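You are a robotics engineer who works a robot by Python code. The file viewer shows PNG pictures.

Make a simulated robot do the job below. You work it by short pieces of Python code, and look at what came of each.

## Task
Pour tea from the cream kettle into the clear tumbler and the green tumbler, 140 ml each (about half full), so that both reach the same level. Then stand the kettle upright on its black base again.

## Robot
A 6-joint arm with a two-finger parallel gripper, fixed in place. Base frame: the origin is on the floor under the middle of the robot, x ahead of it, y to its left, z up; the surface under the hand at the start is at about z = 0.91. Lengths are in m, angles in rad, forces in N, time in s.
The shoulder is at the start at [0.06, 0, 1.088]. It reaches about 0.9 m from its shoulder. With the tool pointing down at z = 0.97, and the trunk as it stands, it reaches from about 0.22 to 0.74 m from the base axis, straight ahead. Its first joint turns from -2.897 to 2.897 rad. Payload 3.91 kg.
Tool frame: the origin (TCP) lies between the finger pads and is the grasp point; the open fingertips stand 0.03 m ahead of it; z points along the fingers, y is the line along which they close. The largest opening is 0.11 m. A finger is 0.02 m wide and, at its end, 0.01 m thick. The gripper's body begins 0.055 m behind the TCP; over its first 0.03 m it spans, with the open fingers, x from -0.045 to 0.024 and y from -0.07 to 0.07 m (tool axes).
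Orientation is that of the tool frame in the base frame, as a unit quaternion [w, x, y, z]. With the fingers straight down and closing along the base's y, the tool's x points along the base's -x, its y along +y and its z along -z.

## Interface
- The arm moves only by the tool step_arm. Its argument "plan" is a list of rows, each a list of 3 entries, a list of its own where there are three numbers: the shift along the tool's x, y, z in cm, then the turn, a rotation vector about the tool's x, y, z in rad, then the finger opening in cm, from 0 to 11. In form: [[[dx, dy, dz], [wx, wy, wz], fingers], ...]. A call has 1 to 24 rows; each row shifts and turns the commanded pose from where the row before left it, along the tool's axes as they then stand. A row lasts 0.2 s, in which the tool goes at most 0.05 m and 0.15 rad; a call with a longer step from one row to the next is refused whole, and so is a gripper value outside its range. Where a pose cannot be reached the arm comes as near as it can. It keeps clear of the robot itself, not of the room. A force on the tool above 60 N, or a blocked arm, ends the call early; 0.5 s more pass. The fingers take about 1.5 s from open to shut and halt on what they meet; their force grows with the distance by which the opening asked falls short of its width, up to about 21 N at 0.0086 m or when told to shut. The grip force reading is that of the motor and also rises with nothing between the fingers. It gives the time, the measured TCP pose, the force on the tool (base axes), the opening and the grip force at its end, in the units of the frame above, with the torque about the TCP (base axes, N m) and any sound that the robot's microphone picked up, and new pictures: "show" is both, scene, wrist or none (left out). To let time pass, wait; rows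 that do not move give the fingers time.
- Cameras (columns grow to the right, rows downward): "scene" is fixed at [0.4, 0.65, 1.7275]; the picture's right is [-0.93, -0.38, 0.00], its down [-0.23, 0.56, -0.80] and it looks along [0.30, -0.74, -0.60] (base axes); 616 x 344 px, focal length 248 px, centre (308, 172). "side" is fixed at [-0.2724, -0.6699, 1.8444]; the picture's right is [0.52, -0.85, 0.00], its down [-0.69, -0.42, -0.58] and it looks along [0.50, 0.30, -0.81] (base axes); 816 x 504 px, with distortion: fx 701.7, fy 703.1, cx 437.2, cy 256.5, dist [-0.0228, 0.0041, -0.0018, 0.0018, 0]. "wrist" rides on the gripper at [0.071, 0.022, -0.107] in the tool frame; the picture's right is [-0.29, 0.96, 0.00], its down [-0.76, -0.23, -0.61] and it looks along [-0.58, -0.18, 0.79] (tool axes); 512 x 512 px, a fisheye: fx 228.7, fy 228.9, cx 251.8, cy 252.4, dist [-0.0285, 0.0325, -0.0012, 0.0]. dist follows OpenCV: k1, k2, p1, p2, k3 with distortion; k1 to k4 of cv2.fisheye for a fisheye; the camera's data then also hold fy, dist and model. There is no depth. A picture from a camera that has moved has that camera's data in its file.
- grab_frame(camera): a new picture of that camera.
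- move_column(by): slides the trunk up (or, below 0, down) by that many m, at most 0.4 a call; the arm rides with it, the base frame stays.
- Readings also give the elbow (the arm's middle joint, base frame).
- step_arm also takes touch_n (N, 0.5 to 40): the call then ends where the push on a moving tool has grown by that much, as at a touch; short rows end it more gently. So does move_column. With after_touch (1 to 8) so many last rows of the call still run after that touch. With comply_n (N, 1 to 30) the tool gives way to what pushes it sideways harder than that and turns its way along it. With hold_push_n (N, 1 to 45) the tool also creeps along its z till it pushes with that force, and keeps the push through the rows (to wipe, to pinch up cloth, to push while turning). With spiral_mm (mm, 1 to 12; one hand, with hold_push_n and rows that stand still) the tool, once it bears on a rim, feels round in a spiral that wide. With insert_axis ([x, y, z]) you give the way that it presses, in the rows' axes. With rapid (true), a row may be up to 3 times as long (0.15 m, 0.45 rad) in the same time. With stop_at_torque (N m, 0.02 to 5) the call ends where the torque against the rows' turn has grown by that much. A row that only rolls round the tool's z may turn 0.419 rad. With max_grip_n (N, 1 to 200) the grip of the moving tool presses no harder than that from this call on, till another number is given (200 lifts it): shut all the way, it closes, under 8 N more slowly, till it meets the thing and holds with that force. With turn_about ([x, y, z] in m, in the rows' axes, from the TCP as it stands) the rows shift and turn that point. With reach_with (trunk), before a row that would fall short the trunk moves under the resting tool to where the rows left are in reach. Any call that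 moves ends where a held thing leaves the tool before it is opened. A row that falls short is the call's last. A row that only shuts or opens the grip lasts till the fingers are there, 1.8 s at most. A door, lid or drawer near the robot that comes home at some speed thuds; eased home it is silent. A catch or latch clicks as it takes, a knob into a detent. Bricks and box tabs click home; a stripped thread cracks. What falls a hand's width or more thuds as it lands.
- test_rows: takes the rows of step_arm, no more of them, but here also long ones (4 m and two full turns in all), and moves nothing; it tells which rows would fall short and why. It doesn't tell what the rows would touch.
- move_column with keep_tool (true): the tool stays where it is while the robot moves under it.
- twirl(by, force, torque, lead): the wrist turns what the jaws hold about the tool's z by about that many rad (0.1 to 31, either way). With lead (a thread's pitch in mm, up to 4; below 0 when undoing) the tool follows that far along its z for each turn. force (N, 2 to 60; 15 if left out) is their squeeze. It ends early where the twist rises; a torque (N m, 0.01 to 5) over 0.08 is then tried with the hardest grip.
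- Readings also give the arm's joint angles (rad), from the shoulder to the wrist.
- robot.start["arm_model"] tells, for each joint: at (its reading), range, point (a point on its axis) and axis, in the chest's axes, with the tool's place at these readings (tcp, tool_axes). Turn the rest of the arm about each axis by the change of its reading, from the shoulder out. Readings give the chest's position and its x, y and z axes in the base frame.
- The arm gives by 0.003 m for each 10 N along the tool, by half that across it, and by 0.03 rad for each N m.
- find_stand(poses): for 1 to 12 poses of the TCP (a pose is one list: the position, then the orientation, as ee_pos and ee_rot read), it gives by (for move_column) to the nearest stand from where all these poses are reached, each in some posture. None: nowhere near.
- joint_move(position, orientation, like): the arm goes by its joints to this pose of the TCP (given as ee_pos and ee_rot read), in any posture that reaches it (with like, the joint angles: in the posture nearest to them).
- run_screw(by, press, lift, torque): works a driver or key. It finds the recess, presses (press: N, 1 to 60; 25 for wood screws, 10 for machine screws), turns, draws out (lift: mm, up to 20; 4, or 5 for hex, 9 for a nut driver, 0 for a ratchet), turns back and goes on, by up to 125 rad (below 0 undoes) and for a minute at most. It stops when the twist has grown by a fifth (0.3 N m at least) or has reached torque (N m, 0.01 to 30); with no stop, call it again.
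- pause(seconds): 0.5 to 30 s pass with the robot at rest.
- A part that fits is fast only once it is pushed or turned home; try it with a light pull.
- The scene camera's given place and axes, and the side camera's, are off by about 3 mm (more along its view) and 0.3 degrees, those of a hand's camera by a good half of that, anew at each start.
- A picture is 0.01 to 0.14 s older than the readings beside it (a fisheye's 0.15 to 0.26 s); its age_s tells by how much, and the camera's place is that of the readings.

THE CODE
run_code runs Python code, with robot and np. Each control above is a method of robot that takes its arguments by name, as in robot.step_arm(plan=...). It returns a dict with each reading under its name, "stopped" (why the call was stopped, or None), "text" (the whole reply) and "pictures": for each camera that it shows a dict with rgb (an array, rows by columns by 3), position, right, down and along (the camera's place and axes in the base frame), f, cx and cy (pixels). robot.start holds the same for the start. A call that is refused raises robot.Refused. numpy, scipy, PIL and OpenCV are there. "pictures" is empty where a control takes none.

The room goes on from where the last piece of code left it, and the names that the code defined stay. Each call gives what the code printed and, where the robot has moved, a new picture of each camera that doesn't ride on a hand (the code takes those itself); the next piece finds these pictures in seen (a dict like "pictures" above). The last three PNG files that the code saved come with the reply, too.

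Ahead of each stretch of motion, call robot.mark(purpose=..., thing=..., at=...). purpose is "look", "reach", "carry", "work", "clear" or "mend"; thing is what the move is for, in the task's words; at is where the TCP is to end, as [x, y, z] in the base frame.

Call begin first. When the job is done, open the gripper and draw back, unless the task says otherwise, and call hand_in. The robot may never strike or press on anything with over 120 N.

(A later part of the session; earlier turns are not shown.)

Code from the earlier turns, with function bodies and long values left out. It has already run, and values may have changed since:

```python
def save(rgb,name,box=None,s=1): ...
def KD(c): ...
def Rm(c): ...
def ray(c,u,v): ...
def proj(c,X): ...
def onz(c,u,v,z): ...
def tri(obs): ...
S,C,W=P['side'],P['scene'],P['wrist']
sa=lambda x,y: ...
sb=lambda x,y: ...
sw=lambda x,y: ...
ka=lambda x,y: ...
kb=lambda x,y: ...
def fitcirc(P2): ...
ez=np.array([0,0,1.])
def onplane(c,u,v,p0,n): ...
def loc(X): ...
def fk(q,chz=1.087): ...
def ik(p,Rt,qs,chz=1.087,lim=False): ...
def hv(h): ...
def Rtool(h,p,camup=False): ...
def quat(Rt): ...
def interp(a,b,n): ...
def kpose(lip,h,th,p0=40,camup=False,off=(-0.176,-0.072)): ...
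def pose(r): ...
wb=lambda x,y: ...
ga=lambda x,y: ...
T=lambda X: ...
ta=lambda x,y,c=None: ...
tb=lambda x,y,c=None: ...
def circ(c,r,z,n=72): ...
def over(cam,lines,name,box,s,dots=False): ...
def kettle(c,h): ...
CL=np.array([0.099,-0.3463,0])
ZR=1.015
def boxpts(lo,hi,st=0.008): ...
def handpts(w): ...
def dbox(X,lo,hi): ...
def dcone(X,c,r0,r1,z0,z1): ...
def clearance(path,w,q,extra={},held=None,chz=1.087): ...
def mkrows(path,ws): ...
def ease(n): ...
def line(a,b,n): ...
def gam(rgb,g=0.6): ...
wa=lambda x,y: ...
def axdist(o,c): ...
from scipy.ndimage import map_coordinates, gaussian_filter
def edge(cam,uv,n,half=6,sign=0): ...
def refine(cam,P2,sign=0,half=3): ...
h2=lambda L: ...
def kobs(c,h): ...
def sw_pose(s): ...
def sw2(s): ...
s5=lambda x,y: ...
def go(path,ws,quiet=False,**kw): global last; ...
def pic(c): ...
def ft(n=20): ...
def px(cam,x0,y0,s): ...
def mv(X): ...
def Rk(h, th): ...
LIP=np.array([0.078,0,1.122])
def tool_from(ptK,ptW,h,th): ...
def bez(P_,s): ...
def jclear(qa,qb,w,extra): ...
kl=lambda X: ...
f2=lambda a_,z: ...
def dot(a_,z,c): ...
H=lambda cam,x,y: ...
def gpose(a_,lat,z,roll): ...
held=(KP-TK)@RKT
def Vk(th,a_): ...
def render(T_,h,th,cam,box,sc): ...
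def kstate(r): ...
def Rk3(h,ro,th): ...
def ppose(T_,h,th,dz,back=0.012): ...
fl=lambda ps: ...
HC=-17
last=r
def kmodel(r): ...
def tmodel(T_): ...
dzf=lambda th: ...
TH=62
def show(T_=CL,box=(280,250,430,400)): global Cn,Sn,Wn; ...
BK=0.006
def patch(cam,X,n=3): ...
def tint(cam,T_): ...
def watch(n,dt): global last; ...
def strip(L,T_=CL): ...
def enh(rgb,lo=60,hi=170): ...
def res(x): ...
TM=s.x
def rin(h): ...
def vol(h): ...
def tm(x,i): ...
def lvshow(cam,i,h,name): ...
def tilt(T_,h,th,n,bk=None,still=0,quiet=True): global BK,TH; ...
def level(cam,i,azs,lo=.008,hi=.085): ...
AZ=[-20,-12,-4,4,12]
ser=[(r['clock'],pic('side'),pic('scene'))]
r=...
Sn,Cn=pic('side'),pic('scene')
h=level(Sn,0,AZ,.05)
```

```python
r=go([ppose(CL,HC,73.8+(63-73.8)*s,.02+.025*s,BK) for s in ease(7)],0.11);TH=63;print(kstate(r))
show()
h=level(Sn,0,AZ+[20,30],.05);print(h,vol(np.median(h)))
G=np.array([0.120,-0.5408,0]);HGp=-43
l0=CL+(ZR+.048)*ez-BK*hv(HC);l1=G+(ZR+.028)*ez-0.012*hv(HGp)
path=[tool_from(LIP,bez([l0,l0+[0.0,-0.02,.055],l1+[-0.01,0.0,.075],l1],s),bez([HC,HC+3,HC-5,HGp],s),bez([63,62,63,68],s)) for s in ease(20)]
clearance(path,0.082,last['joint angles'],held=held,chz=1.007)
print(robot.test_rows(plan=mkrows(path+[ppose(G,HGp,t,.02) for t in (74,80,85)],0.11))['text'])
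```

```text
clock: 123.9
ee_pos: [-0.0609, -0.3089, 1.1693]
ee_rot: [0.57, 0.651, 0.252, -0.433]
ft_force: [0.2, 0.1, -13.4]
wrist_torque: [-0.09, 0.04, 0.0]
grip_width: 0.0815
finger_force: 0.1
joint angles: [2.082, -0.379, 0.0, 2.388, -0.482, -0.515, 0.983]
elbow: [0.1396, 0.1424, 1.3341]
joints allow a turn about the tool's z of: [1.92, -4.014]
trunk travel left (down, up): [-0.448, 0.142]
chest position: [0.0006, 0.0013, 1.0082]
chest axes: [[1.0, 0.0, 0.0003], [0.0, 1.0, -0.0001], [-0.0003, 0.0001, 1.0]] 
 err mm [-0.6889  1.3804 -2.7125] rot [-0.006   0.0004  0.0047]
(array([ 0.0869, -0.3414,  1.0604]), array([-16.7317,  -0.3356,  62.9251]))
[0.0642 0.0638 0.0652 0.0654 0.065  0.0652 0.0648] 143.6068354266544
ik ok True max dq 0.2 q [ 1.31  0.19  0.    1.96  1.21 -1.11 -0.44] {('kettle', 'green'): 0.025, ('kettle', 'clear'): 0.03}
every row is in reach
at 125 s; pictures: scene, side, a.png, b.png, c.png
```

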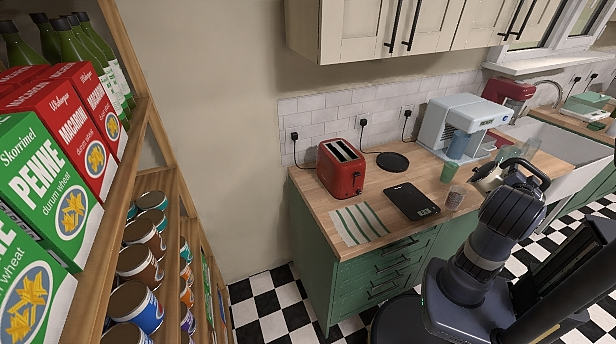

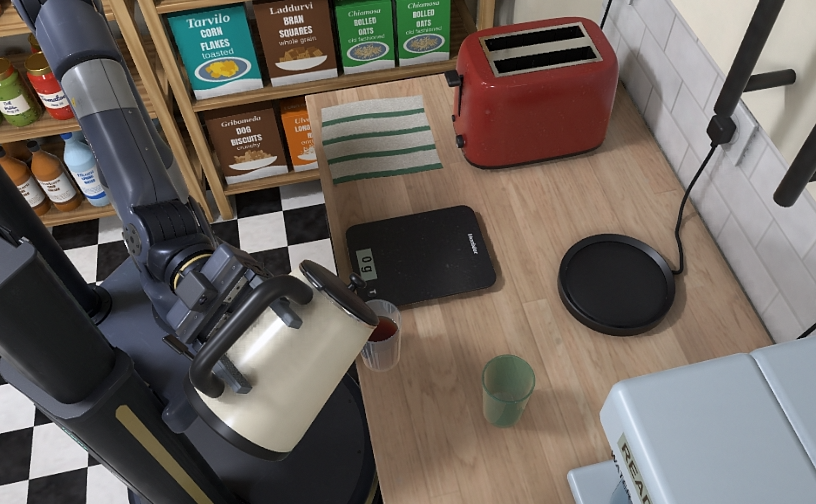

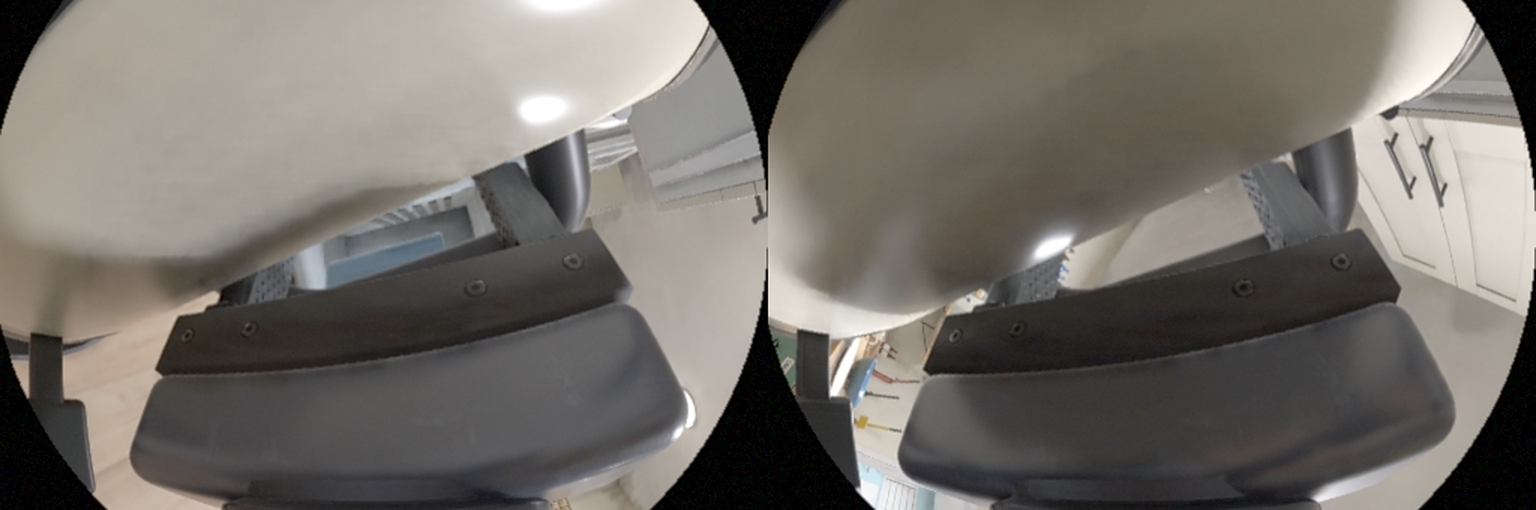

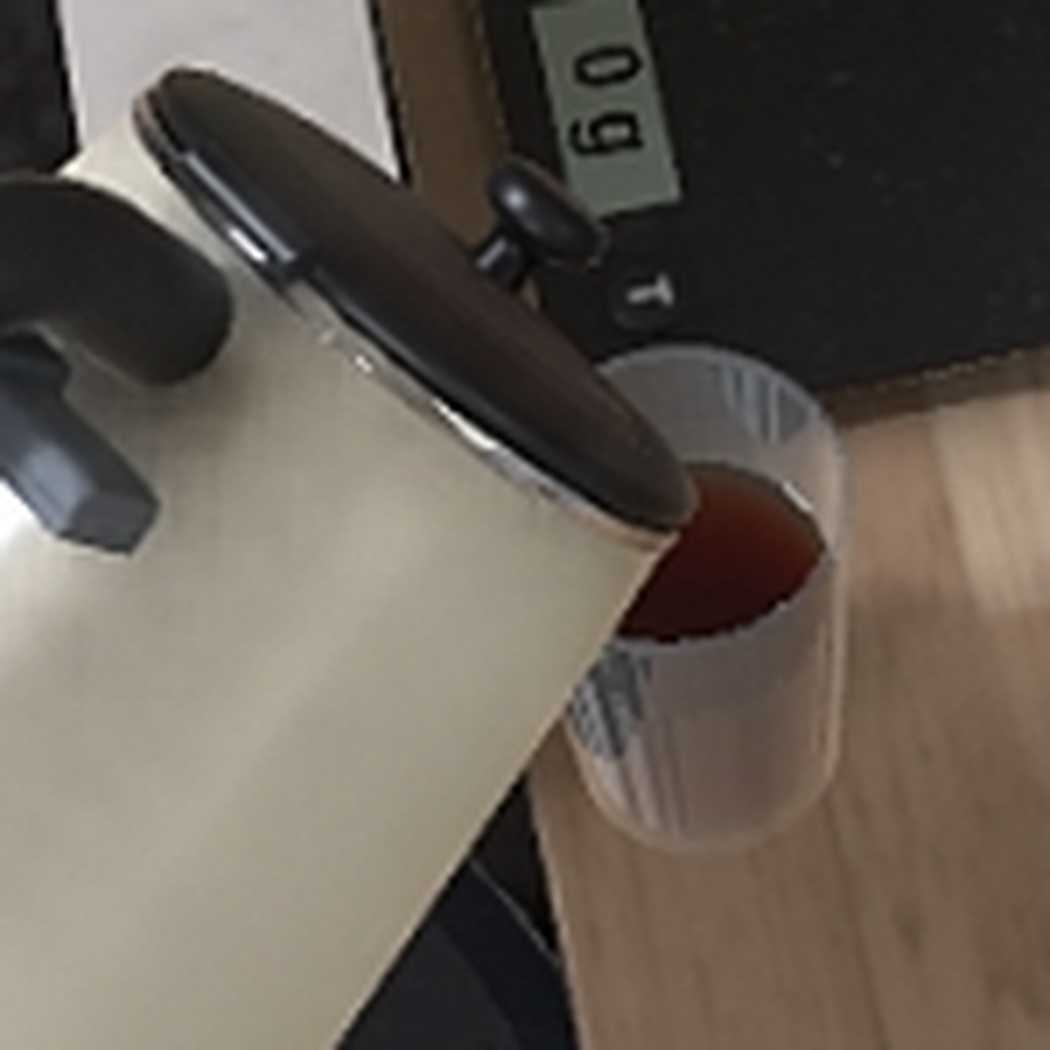

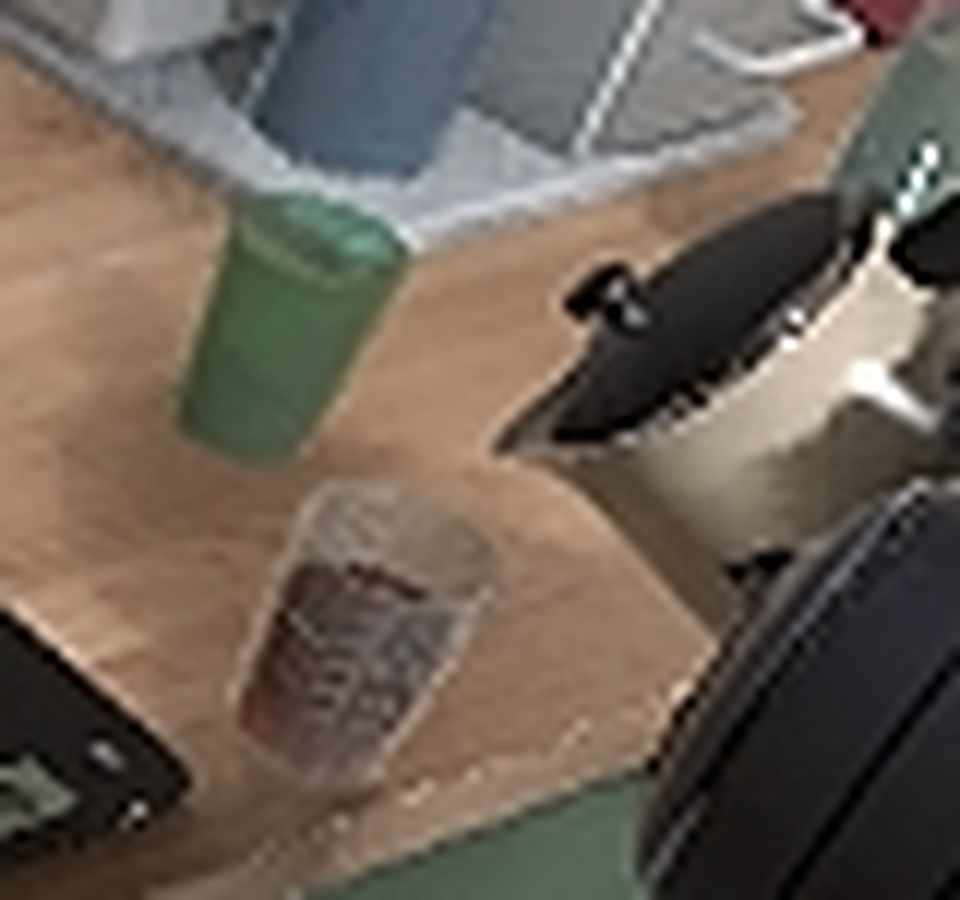

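```python
robot.mark(purpose='carry',thing='cream kettle to the green tumbler',at=[float(x) for x in path[-1][0]])
r=go(path,0.11);TH=68;BK=0.012;print(kstate(r),l1)
Wn,Sn,Cn=pic('wrist'),pic('side'),pic('scene');Sref_g,Cref_g=Sn,Cn
over(dict(Sn,rgb=gam(Sn['rgb'])),kmodel(r)+tm(TM,1)[:1],'a.png',(380,290,560,450),7,True)
over(dict(Cn,rgb=gam(Cn['rgb'])),kmodel(r)+tm(TM,1)[:1],'b.png',(425,130,505,215),12,True)
```

```text
clock: 129.6
ee_pos: [0.0005, -0.4433, 1.1633]
ee_rot: [0.431, 0.689, 0.128, -0.568]
ft_force: [-0.4, 0.2, -13.6]
wrist_torque: [-0.1, -0.01, -0.01]
grip_width: 0.0817
finger_force: 0.0
joint angles: [1.307, 0.188, 0.0, 1.967, 1.216, -1.115, -0.433]
elbow: [0.069, -0.0348, 1.3697]
joints allow a turn about the tool's z of: [3.316, -2.443]
trunk travel left (down, up): [-0.448, 0.142]
chest position: [-0.0014, -0.0, 1.0081]
chest axes: [[1.0, 0.0, 0.0002], [0.0, 1.0, 0.0007], [-0.0002, -0.0007, 1.0]] 
 err mm [ 0.4398  2.2033 -1.4395] rot [-0.0008 -0.0021 -0.0008]
(array([ 0.1119, -0.5306,  1.0419]), array([-43.0479,   0.0496,  67.8788])) [ 0.1112 -0.5326  1.043 ]
at 130 s; pictures: scene, side, a.png, b.png
```

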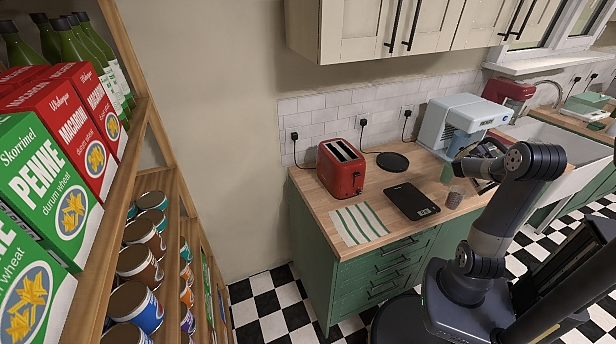

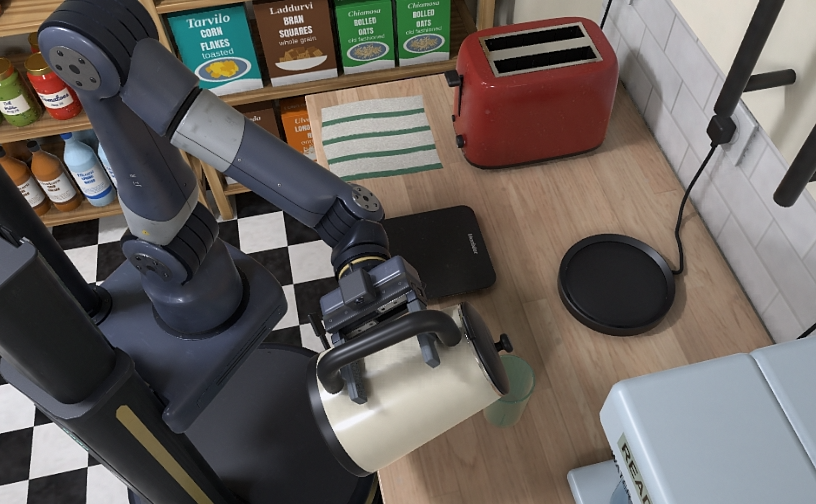

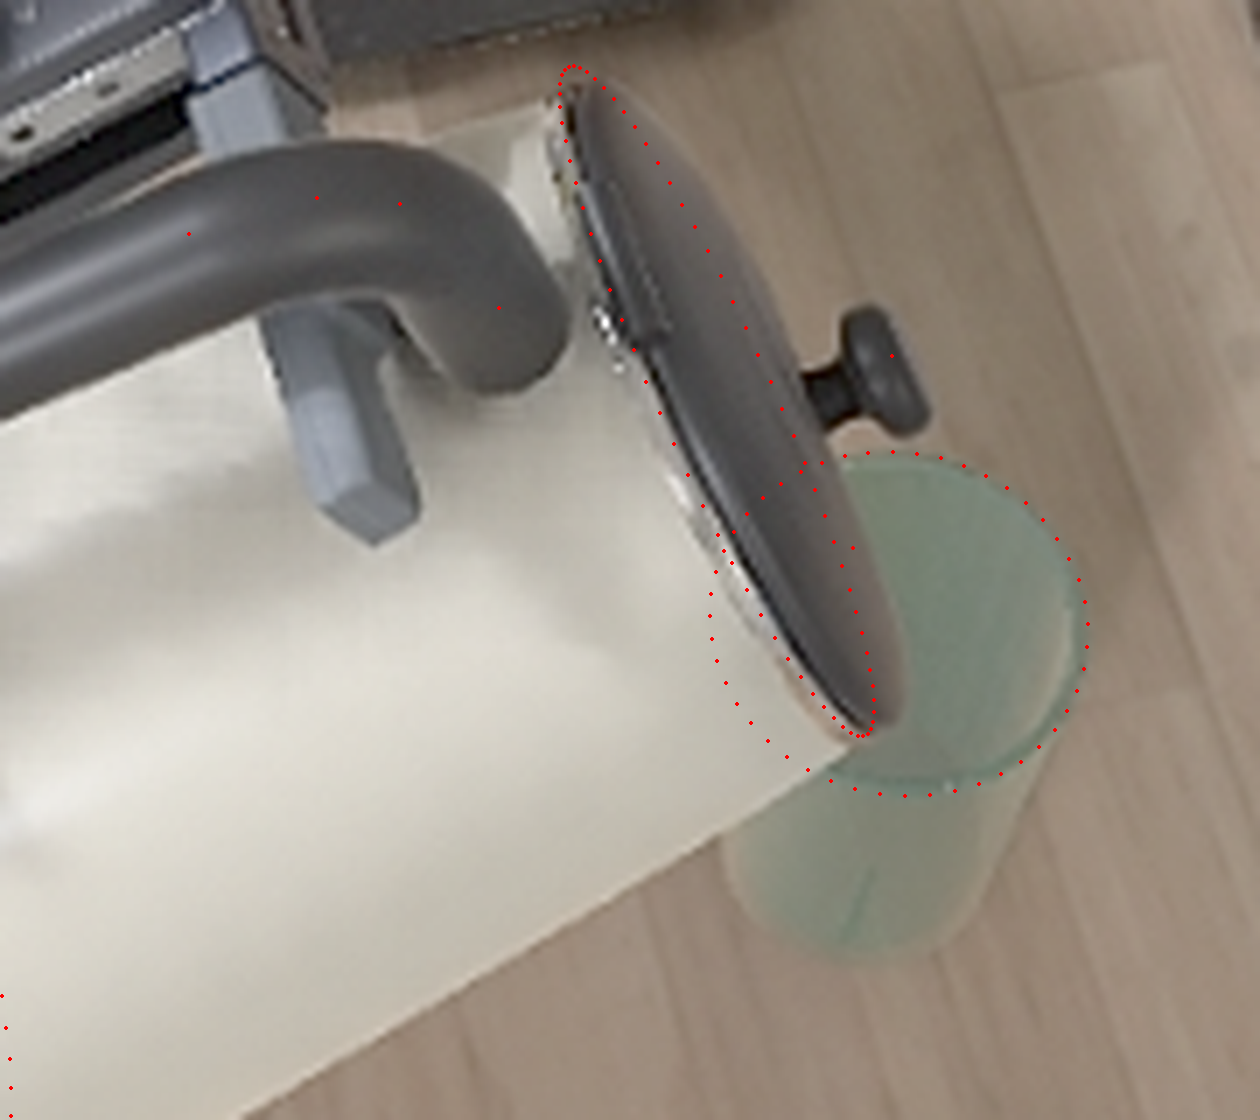

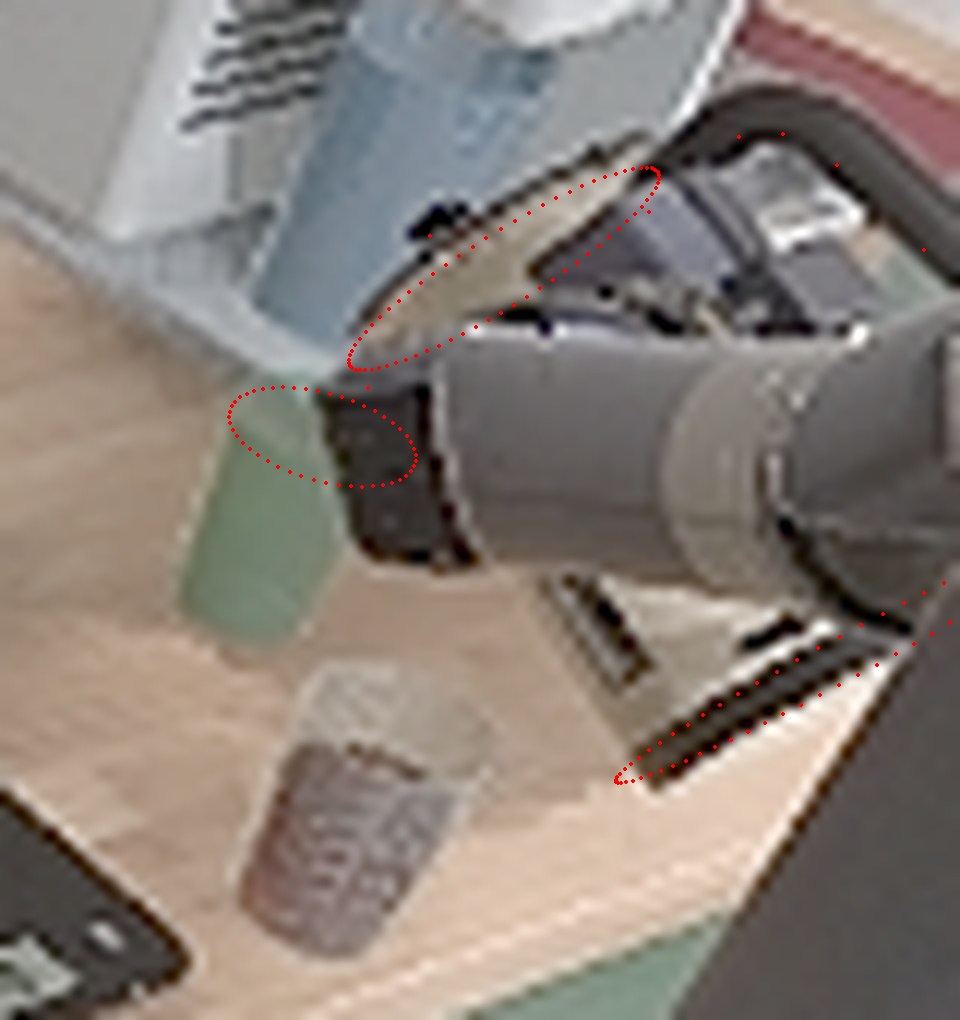

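```python
robot.mark(purpose='work',thing='pour tea from the cream kettle into the green tumbler',at=[float(x) for x in ppose(G,HGp,77.5,.02)[0]])
BK=0.013
ths=[68.6,69.6,70.7,71.7,72.5,73.1]+list(np.linspace(73.5,76.2,10))
r=go([ppose(G,HGp,t,dzf(t),BK) for t in ths],0.11,quiet=True);TH=76.2;print(r['clock'],kstate(r),r['grip_width'])
ser=[(r['clock'],pic('side'),pic('scene'))]
watch(3,1.0)
AG=[-45,-37,-29,-21,-13]
for x in ser:
    h=level(x[1],1,AG);print(x[0],h,vol(np.median(h)))
strip(ser,G)
```

```text
133.1 (array([ 0.1104, -0.5306,  1.0366]), array([-42.9611,  -0.0424,  76.1783])) 0.0816
134.1 (array([ 0.1107, -0.5306,  1.0367]), array([-42.8481,  -0.0174,  76.0674])) [-0.09, 0.24, -13.42] 0.0816
135.2 (array([ 0.1107, -0.5306,  1.0367]), array([-42.8481,  -0.0174,  76.0674])) [-0.03, -0.13, -13.08] 0.0816
136.2 (array([ 0.1107, -0.5306,  1.0367]), array([-42.8481,  -0.0174,  76.0674])) [-0.03, 0.09, -12.88] 0.0816
133.1 [0.0324 0.0242 0.0218 0.0334 0.0334] 62.115353256698754
134.1 [0.0288 0.0216 0.0182 0.0152 0.0144] 30.581266489117304
135.2 [0.024  0.0208 0.0212 0.0216 0.0214] 37.485326847119865
136.2 [0.025  0.0236 0.0222 0.0232 0.0222] 41.42014992862893
at 136 s; pictures: scene, side, a.png, b.png
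```

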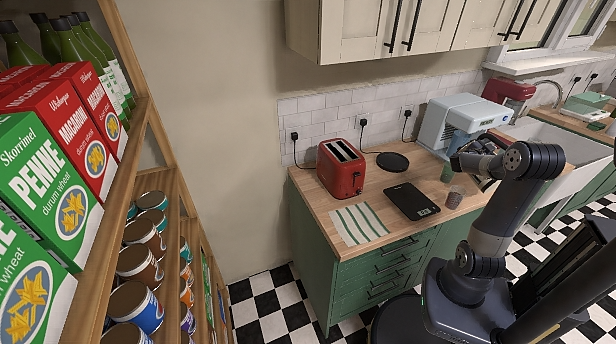

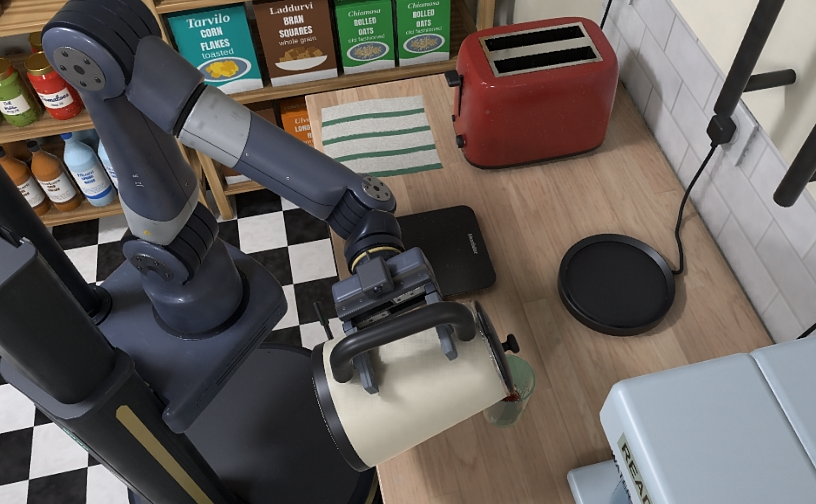

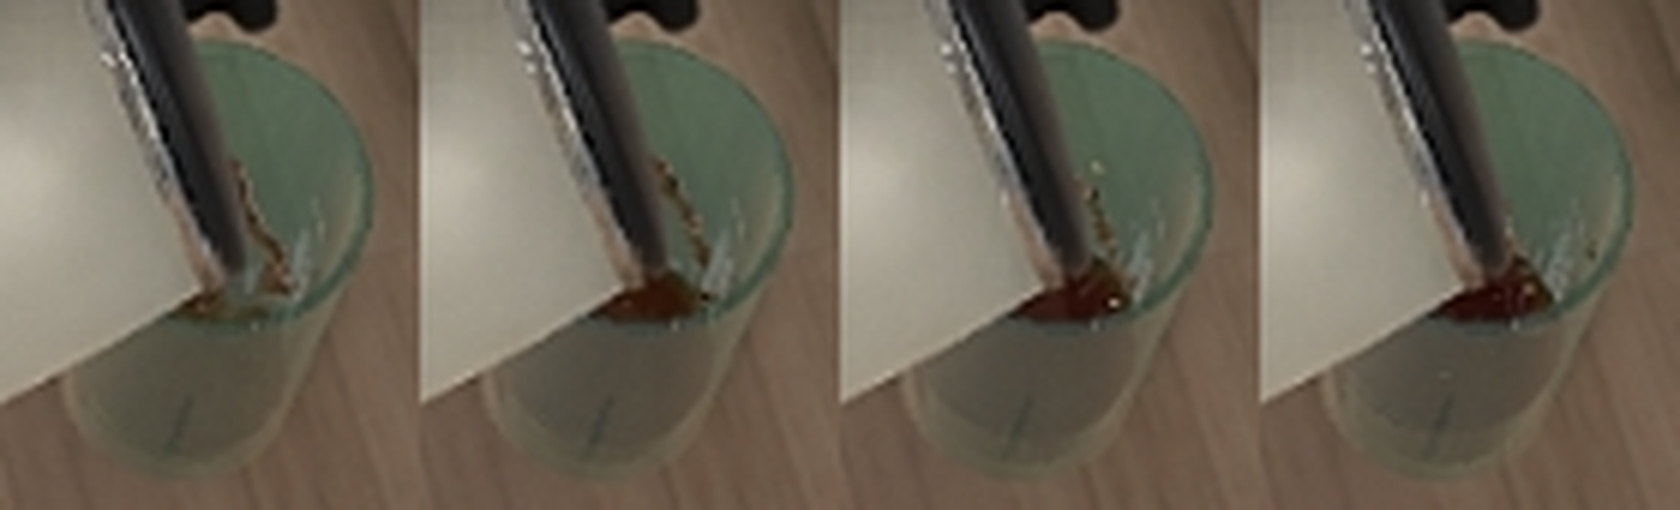

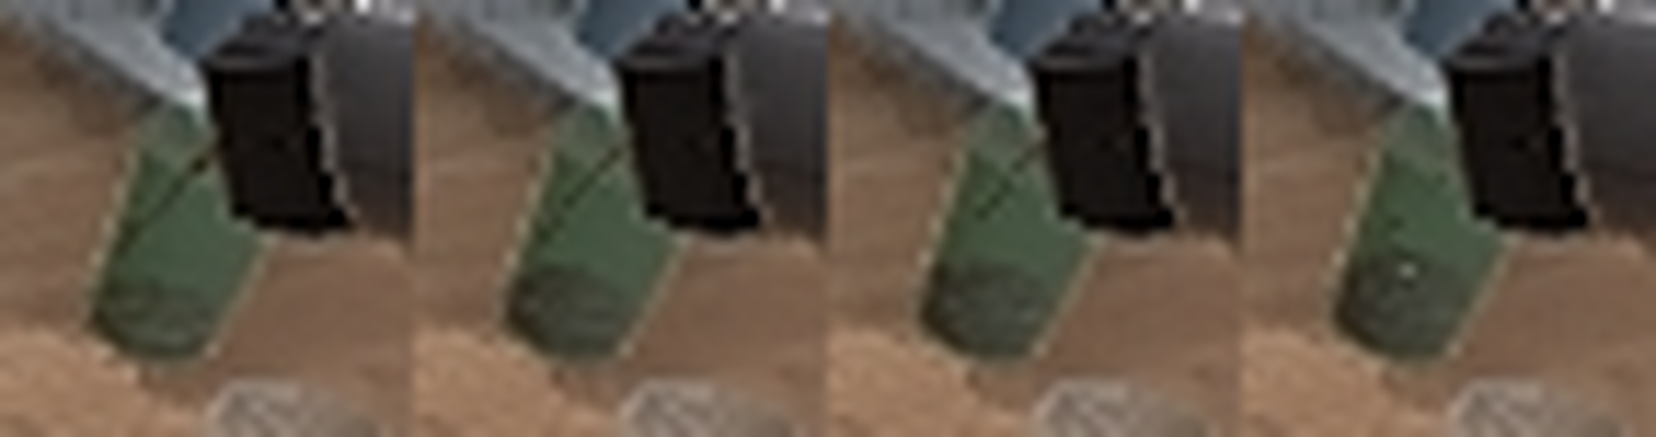

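```python
AG=[-38,-31,-24,-17,-10]
s_=pic('side');h=level(s_,1,AG,.015);print(h,vol(np.median(h)))
r=tilt(G,HGp,78.0,7);print(r['clock'],kstate(r),r['grip_width'])
ser=[(r['clock'],pic('side'),pic('scene'))]
watch(3,1.0)
for x in ser:
    h=level(x[1],1,AG,.02);print(x[0],h,vol(np.median(h)))
strip(ser,G)
Wm=pic('wrist');save(np.hstack([gam(Wn['rgb'])[100:440],gam(Wm['rgb'])[100:440]]),'c.png',None,1.5)
```

```text
[0.0322 0.033  0.0338 0.0342 0.0354] 65.35116228549835
141.6 (array([ 0.1093, -0.5319,  1.0364]), array([-42.9003,  -0.1428,  77.641 ])) 0.0816
142.6 (array([ 0.1094, -0.5322,  1.0366]), array([-42.9993,  -0.0843,  77.5414])) [0.17, -0.14, -12.54] 0.0816
143.7 (array([ 0.1094, -0.5322,  1.0366]), array([-42.9993,  -0.0843,  77.5414])) [-0.08, -0.25, -12.67] 0.0816
144.7 (array([ 0.1094, -0.5322,  1.0366]), array([-42.9993,  -0.0843,  77.5414])) [-0.21, 0.25, -12.61] 0.0816
141.6 [0.036  0.0364 0.0366 0.0426 0.0426] 71.89214437258288
142.6 [0.0344 0.0412 0.0408 0.0426 0.0428] 82.84031579726023
143.7 [0.0444 0.0448 0.0454 0.0466 0.0466] 93.05823422693878
144.7 [0.0472 0.0482 0.0486 0.0488 0.0482] 99.98891487290587
at 145 s; pictures: scene, side, a.png, b.png, c.png
```

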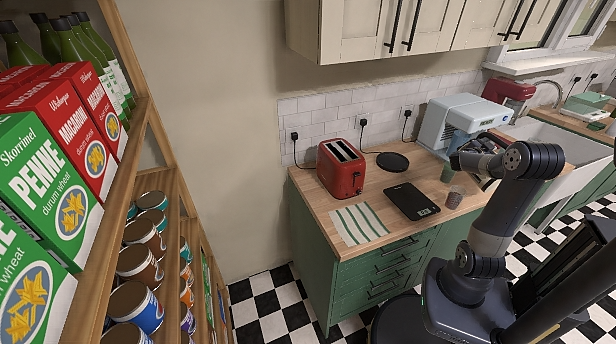

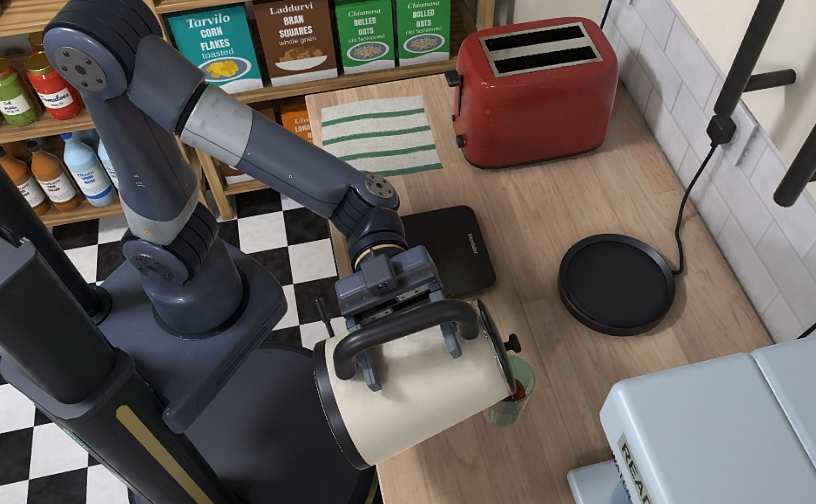

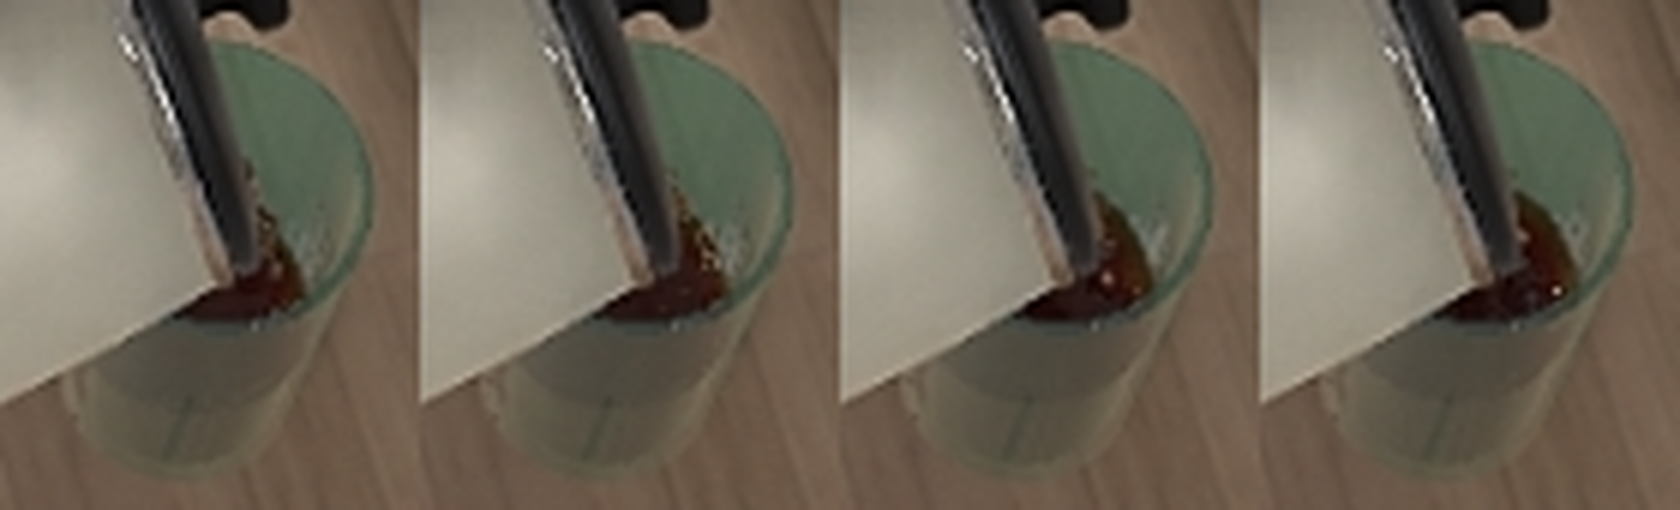

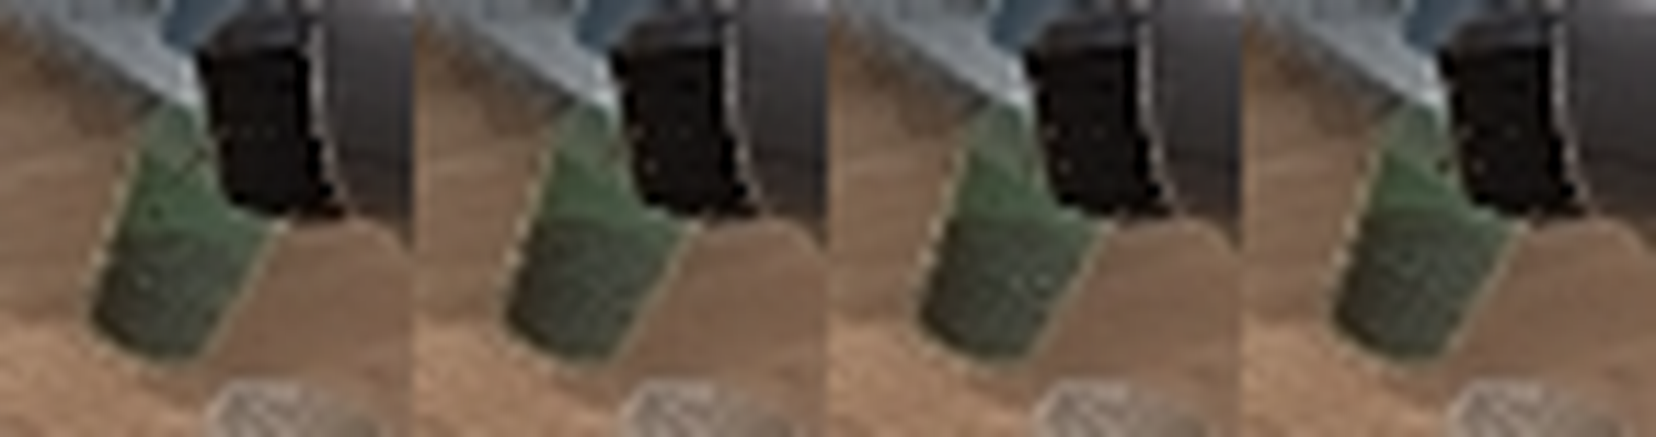

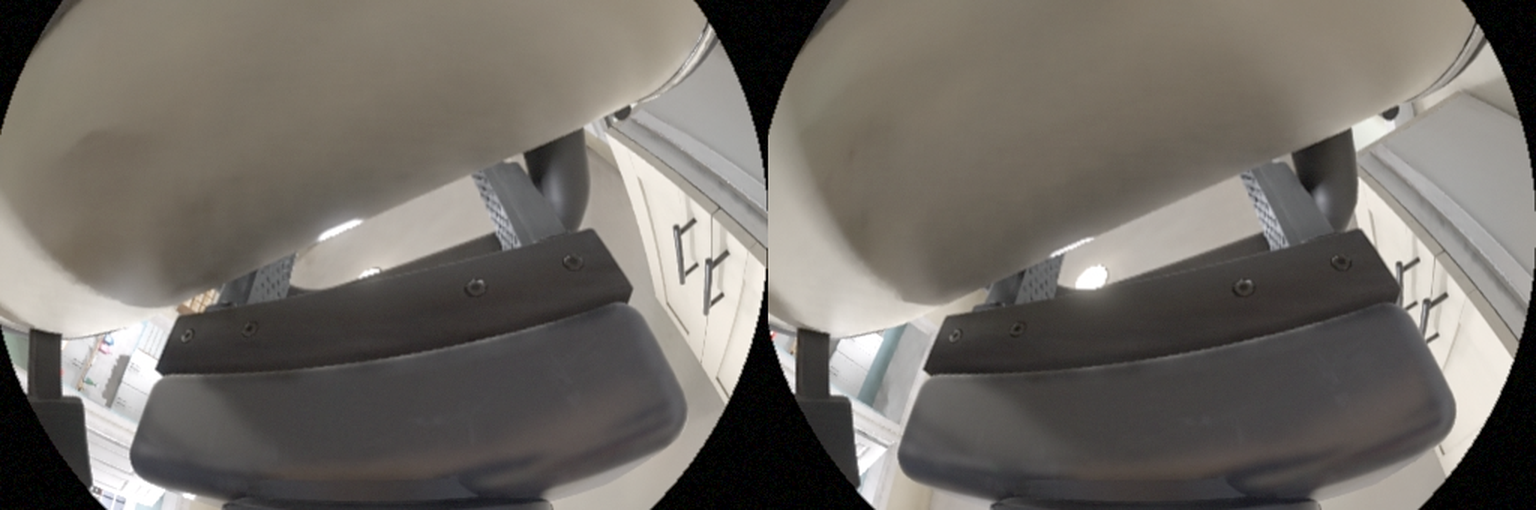

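```python
AG=[-30,-23,-16,-9,-2]
h=level(pic('side'),1,AG,.04);v=vol(np.median(h));print(h,v)
ser=[]
if v<137:
    r=tilt(G,HGp,78.0+float(np.clip((143-v)/30,0.2,1.1)),4);print(r['clock'],TH,kstate(r))
for i in range(24):
    watch(1,0.5);h=level(ser[-1][1],1,AG,.048);v=vol(np.median(h));print('   ',h,v)
    if v>=140:
        t_=TH;r=go([ppose(G,HGp,t_+(67-t_)*s,.02+.025*s,BK) for s in ease(7)],0.11);TH=67;break
ser.append((last['clock'],pic('side'),pic('scene')))
h=level(ser[-1][1],1,AG+[6,14],.048);print(h,vol(np.median(h)))
strip([ser[0],ser[-2],ser[-1]],G)
lvshow(dict(ser[-1][1],rgb=enh(ser[-1][1]['rgb'],30,130)),1,np.median(h),'c.png')
```

```text
[0.0546 0.0472 0.054  0.0534 0.0538] 114.13819648097724
150.0 78.96206011730075 (array([ 0.1126, -0.5315,  1.0384]), array([-43.0227,   0.0122,  78.3837]))
150.5 (array([ 0.1125, -0.5315,  1.0384]), array([-43.0227,   0.0122,  78.3837])) [-0.15, 0.18, -12.42] 0.0817
    [0.0562 0.056  0.0566 0.0574 0.0578] 121.35811133343759
151.1 (array([ 0.1125, -0.5315,  1.0384]), array([-43.0227,   0.0122,  78.3837])) [-0.35, 0.24, -12.24] 0.0817
    [0.0574 0.057  0.0566 0.0566 0.0572] 122.39748999349506
151.6 (array([ 0.1125, -0.5315,  1.0384]), array([-43.0227,   0.0122,  78.3837])) [0.14, 0.16, -11.9] 0.0817
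    [0.0564 0.0564 0.0564 0.0568 0.0576] 120.83917002076146
152.2 (array([ 0.1125, -0.5315,  1.0384]), array([-43.0227,   0.0122,  78.3837])) [-0.29, -0.29, -12.4] 0.0817
    [0.0594 0.0596 0.0592 0.059  0.0594] 128.6757514784184
152.7 (array([ 0.1125, -0.5315,  1.0384]), array([-43.0227,   0.0122,  78.3837])) [-0.12, 0.27, -12.15] 0.0817
    [0.0588 0.0594 0.0594 0.0586 0.0578] 127.09942593986776
153.3 (array([ 0.1125, -0.5315,  1.0384]), array([-43.0227,   0.0122,  78.3837])) [0.07, -0.04, -11.79] 0.0817
    [0.0582 0.0576 0.0548 0.0522 0.0506] 116.70556033349568
153.8 (array([ 0.1125, -0.5315,  1.0384]), array([-43.0227,   0.0122,  78.3837])) [-0.16, 0.15, -11.89] 0.0817
    [0.0596 0.0594 0.0594 0.0586 0.0626] 128.6757514784184
154.4 (array([ 0.1125, -0.5315,  1.0384]), array([-43.0227,   0.0122,  78.3837])) [-0.02, -0.22, -11.81] 0.0817
    [0.061  0.0596 0.0578 0.058  0.0592] 128.14980800125787
154.9 (array([ 0.1125, -0.5315,  1.0384]), array([-43.0227,   0.0122,  78.3837])) [-0.13, -0.16, -11.8] 0.0817
    [0.0614 0.0612 0.0614 0.0612 0.0608] 133.43185926089959
155.5 (array([ 0.1125, -0.5315,  1.0384]), array([-43.0227,   0.0122,  78.3837])) [-0.02, -0.66, -12.07] 0.0817
    [0.0526 0.0612 0.0616 0.062  0.0626] 134.49431111041062
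156.0 (array([ 0.1125, -0.5315,  1.0384]), array([-43.0227,   0.0122,  78.3837])) [-0.23, 0.22, -11.88] 0.0817
    [0.0622 0.0606 0.0602 0.0628 0.063 ] 136.09177386109792
156.6 (array([ 0.1125, -0.5315,  1.0385]), array([-43.0227,   0.0122,  78.3837])) [0.38, -0.04, -11.47] 0.0817
    [0.0618 0.0624 0.063  0.0626 0.0628] 137.15927513897088
157.1 (array([ 0.1125, -0.5315,  1.0384]), array([-43.0227,   0.0122,  78.3837])) [-0.02, 0.2, -11.76] 0.0817
    [0.0608 0.0618 0.0506 0.0628 0.0638] 135.0262937910388
157.7 (array([ 0.1125, -0.5315,  1.0385]), array([-43.0227,   0.0122,  78.3837])) [0.19, -0.27, -12.21] 0.0817
    [0.0624 0.0628 0.063  0.0628 0.0634] 137.69378432936634
158.2 (array([ 0.1125, -0.5315,  1.0385]), array([-43.0227,   0.0122,  78.3837])) [0.46, -0.05, -11.95] 0.0817
    [0.0638 0.0634 0.0636 0.0632 0.064 ] 139.8368836869429
158.7 (array([ 0.1125, -0.5315,  1.0385]), array([-43.0227,   0.0122,  78.3837])) [0.57, 0.38, -11.72] 0.0817
    [0.0626 0.0634 0.0638 0.0636 0.064 ] 139.8368836869429
159.3 (array([ 0.1125, -0.5315,  1.0385]), array([-43.0227,   0.0122,  78.3837])) [0.27, 0.04, -12.0] 0.0817
    [0.0638 0.0644 0.0508 0.0644 0.0652] 141.98809468986366
clock: 161.0
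ee_pos: [-0.0024, -0.4426, 1.1797]
ee_rot: [0.436, 0.689, 0.12, -0.566]
ft_force: [-0.1, 0.3, -11.5]
wrist_torque: [-0.08, 0.0, 0.01]
grip_width: 0.0817
finger_force: 0.0
joint angles: [1.314, 0.157, 0.0, 1.946, 1.234, -1.098, -0.464]
elbow: [0.0683, -0.0257, 1.3702]
joints allow a turn about the tool's z of: [3.491, -2.443]
trunk travel left (down, up): [-0.448, 0.142]
chest position: [-0.0014, 0.0001, 1.0081]
chest axes: [[1.0, 0.0, 0.0002], [0.0, 1.0, 0.0006], [-0.0002, -0.0006, 1.0]] 
 err mm [-0.1907  0.7869 -2.5652] rot [-0.0044 -0.0003 -0.0045]
[0.0642 0.0648 0.065  0.0648 0.065  0.0648 0.0652] 143.06674684655823
at 161 s; pictures: scene, side, a.png, b.png, c.png
```

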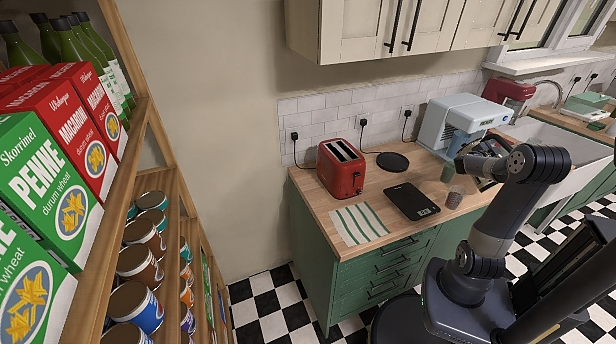

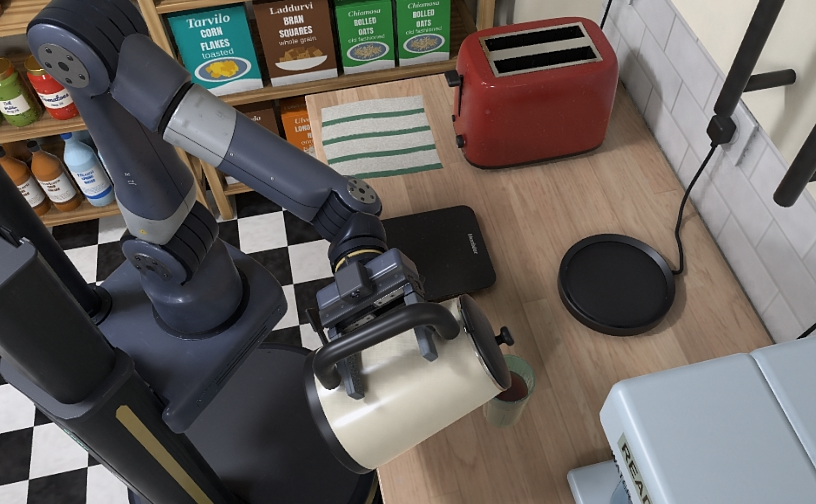

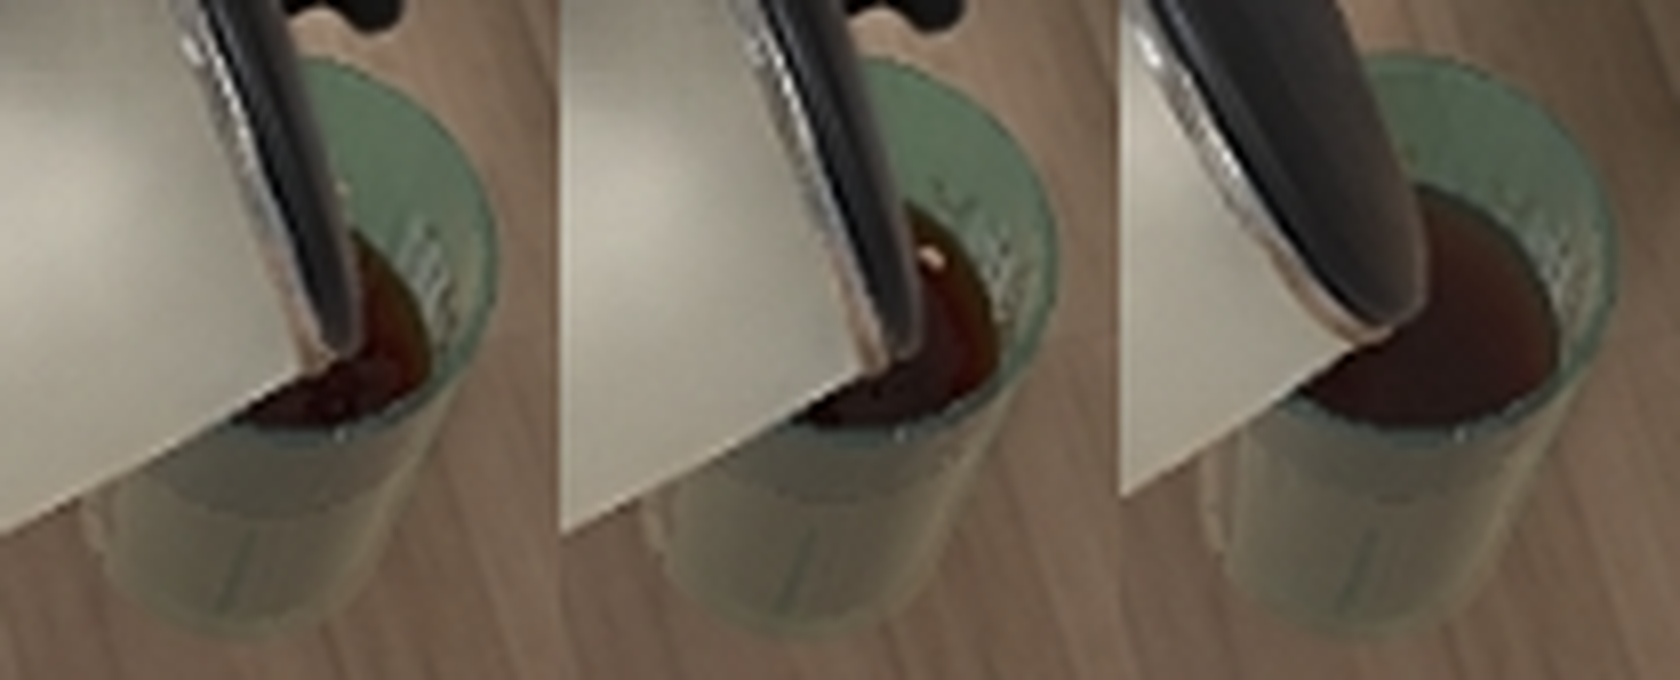

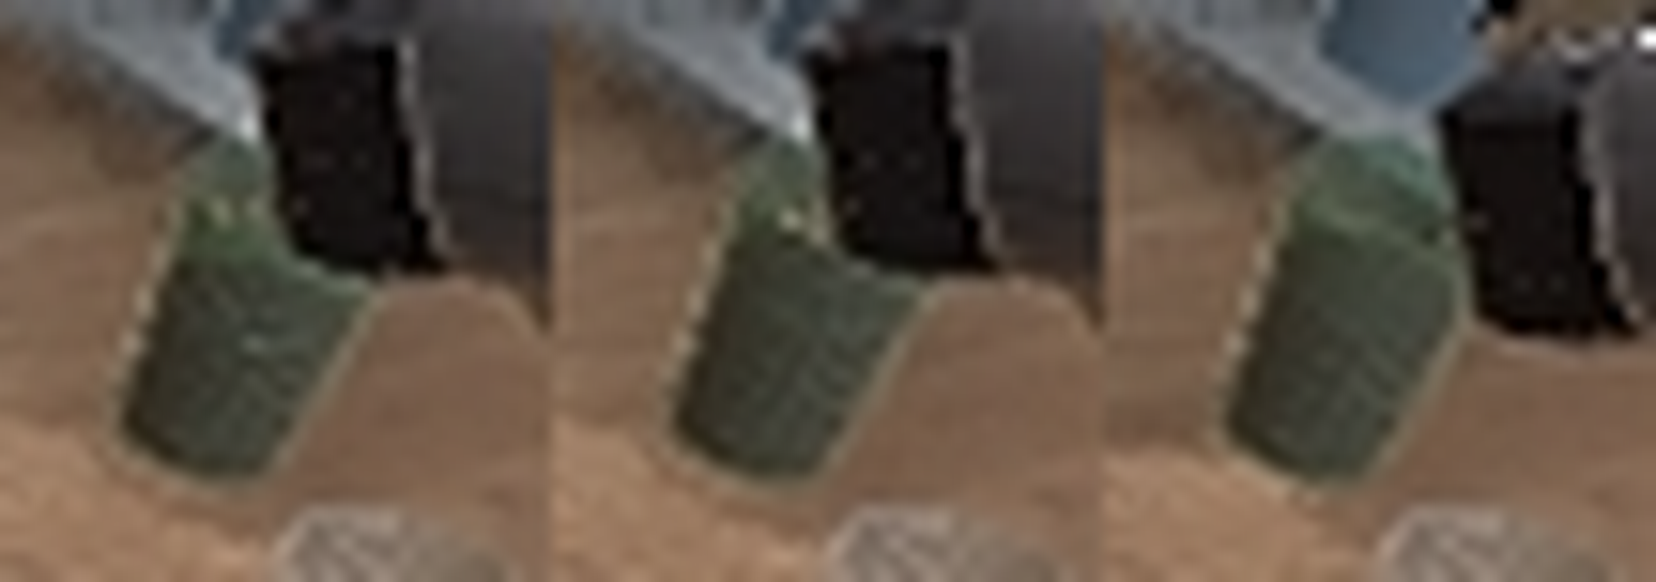

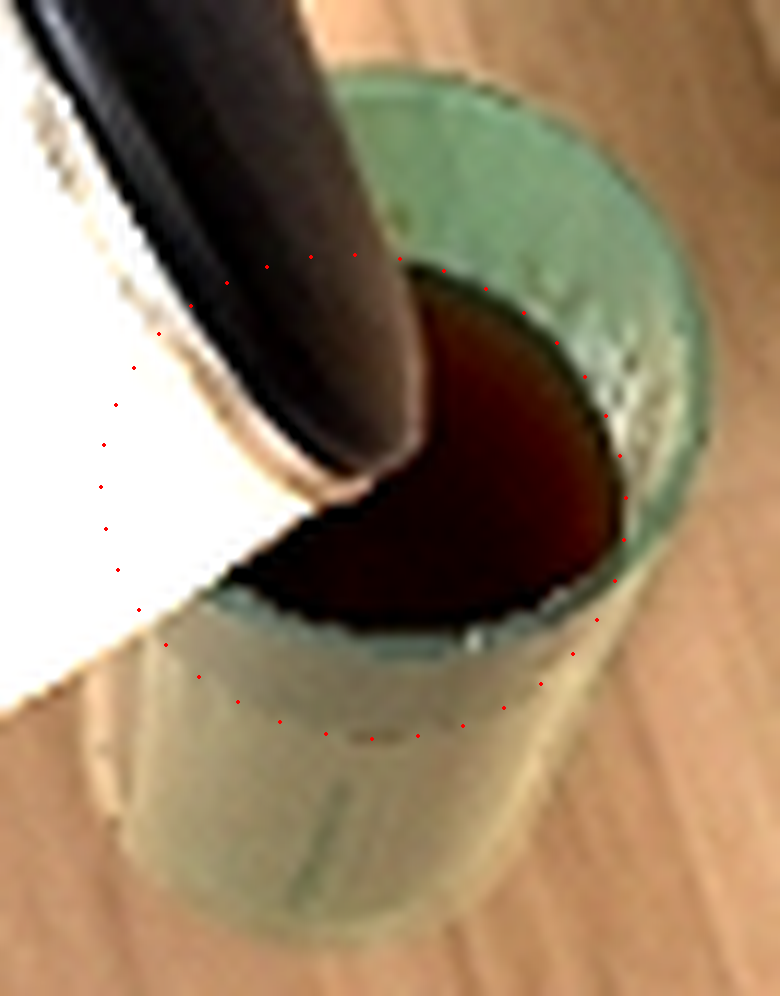

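```python
B=np.array([0.3925,-0.5925,0])
def bpose(h,dz,off=np.zeros(3),th=-1.6): return tool_from(np.array([0,0,.93]),B+off+(0.93+dz)*ez,h,th)
for h in (25,30,35,45):
    ps=bpose(h,0);print(h,end=' ');clearance([(ps[0]-d*ps[1][:,2],ps[1]) for d in (0,.03,.06)],0.082,[1,.9,0,1.5,.3,-.8,1.3],chz=1.007)
```

```text
25 ik ok True max dq 0.45 q [ 1.22  0.73  0.    1.67 -0.1  -0.85  1.75] {('wrist', 'clear'): 0.038, ('fore', 'clear'): 0.036}
30 ik ok True max dq 0.59 q [ 1.27  0.75  0.    1.63 -0.28 -0.85  1.87] {('wrist', 'clear'): 0.033, ('fore', 'clear'): 0.03}
35 ik ok True max dq 0.75 q [ 1.31  0.78  0.    1.58 -0.46 -0.86  2.  ] {('palm', 'green'): 0.036, ('wrist', 'green'): 0.023, ('wrist', 'clear'): 0.035, ('fore', 'green'): 0.026, ('fore', 'clear'): 0.03}
45 ik ok True max dq 1.07 q [ 1.38  0.84  0.    1.45 -0.77 -0.91  2.23] {('palm', 'green'): 0.001, ('wrist', 'green'): -0.012, ('fore', 'green'): -0.009}
at 161 s; pictures: none, as the robot has not moved
```

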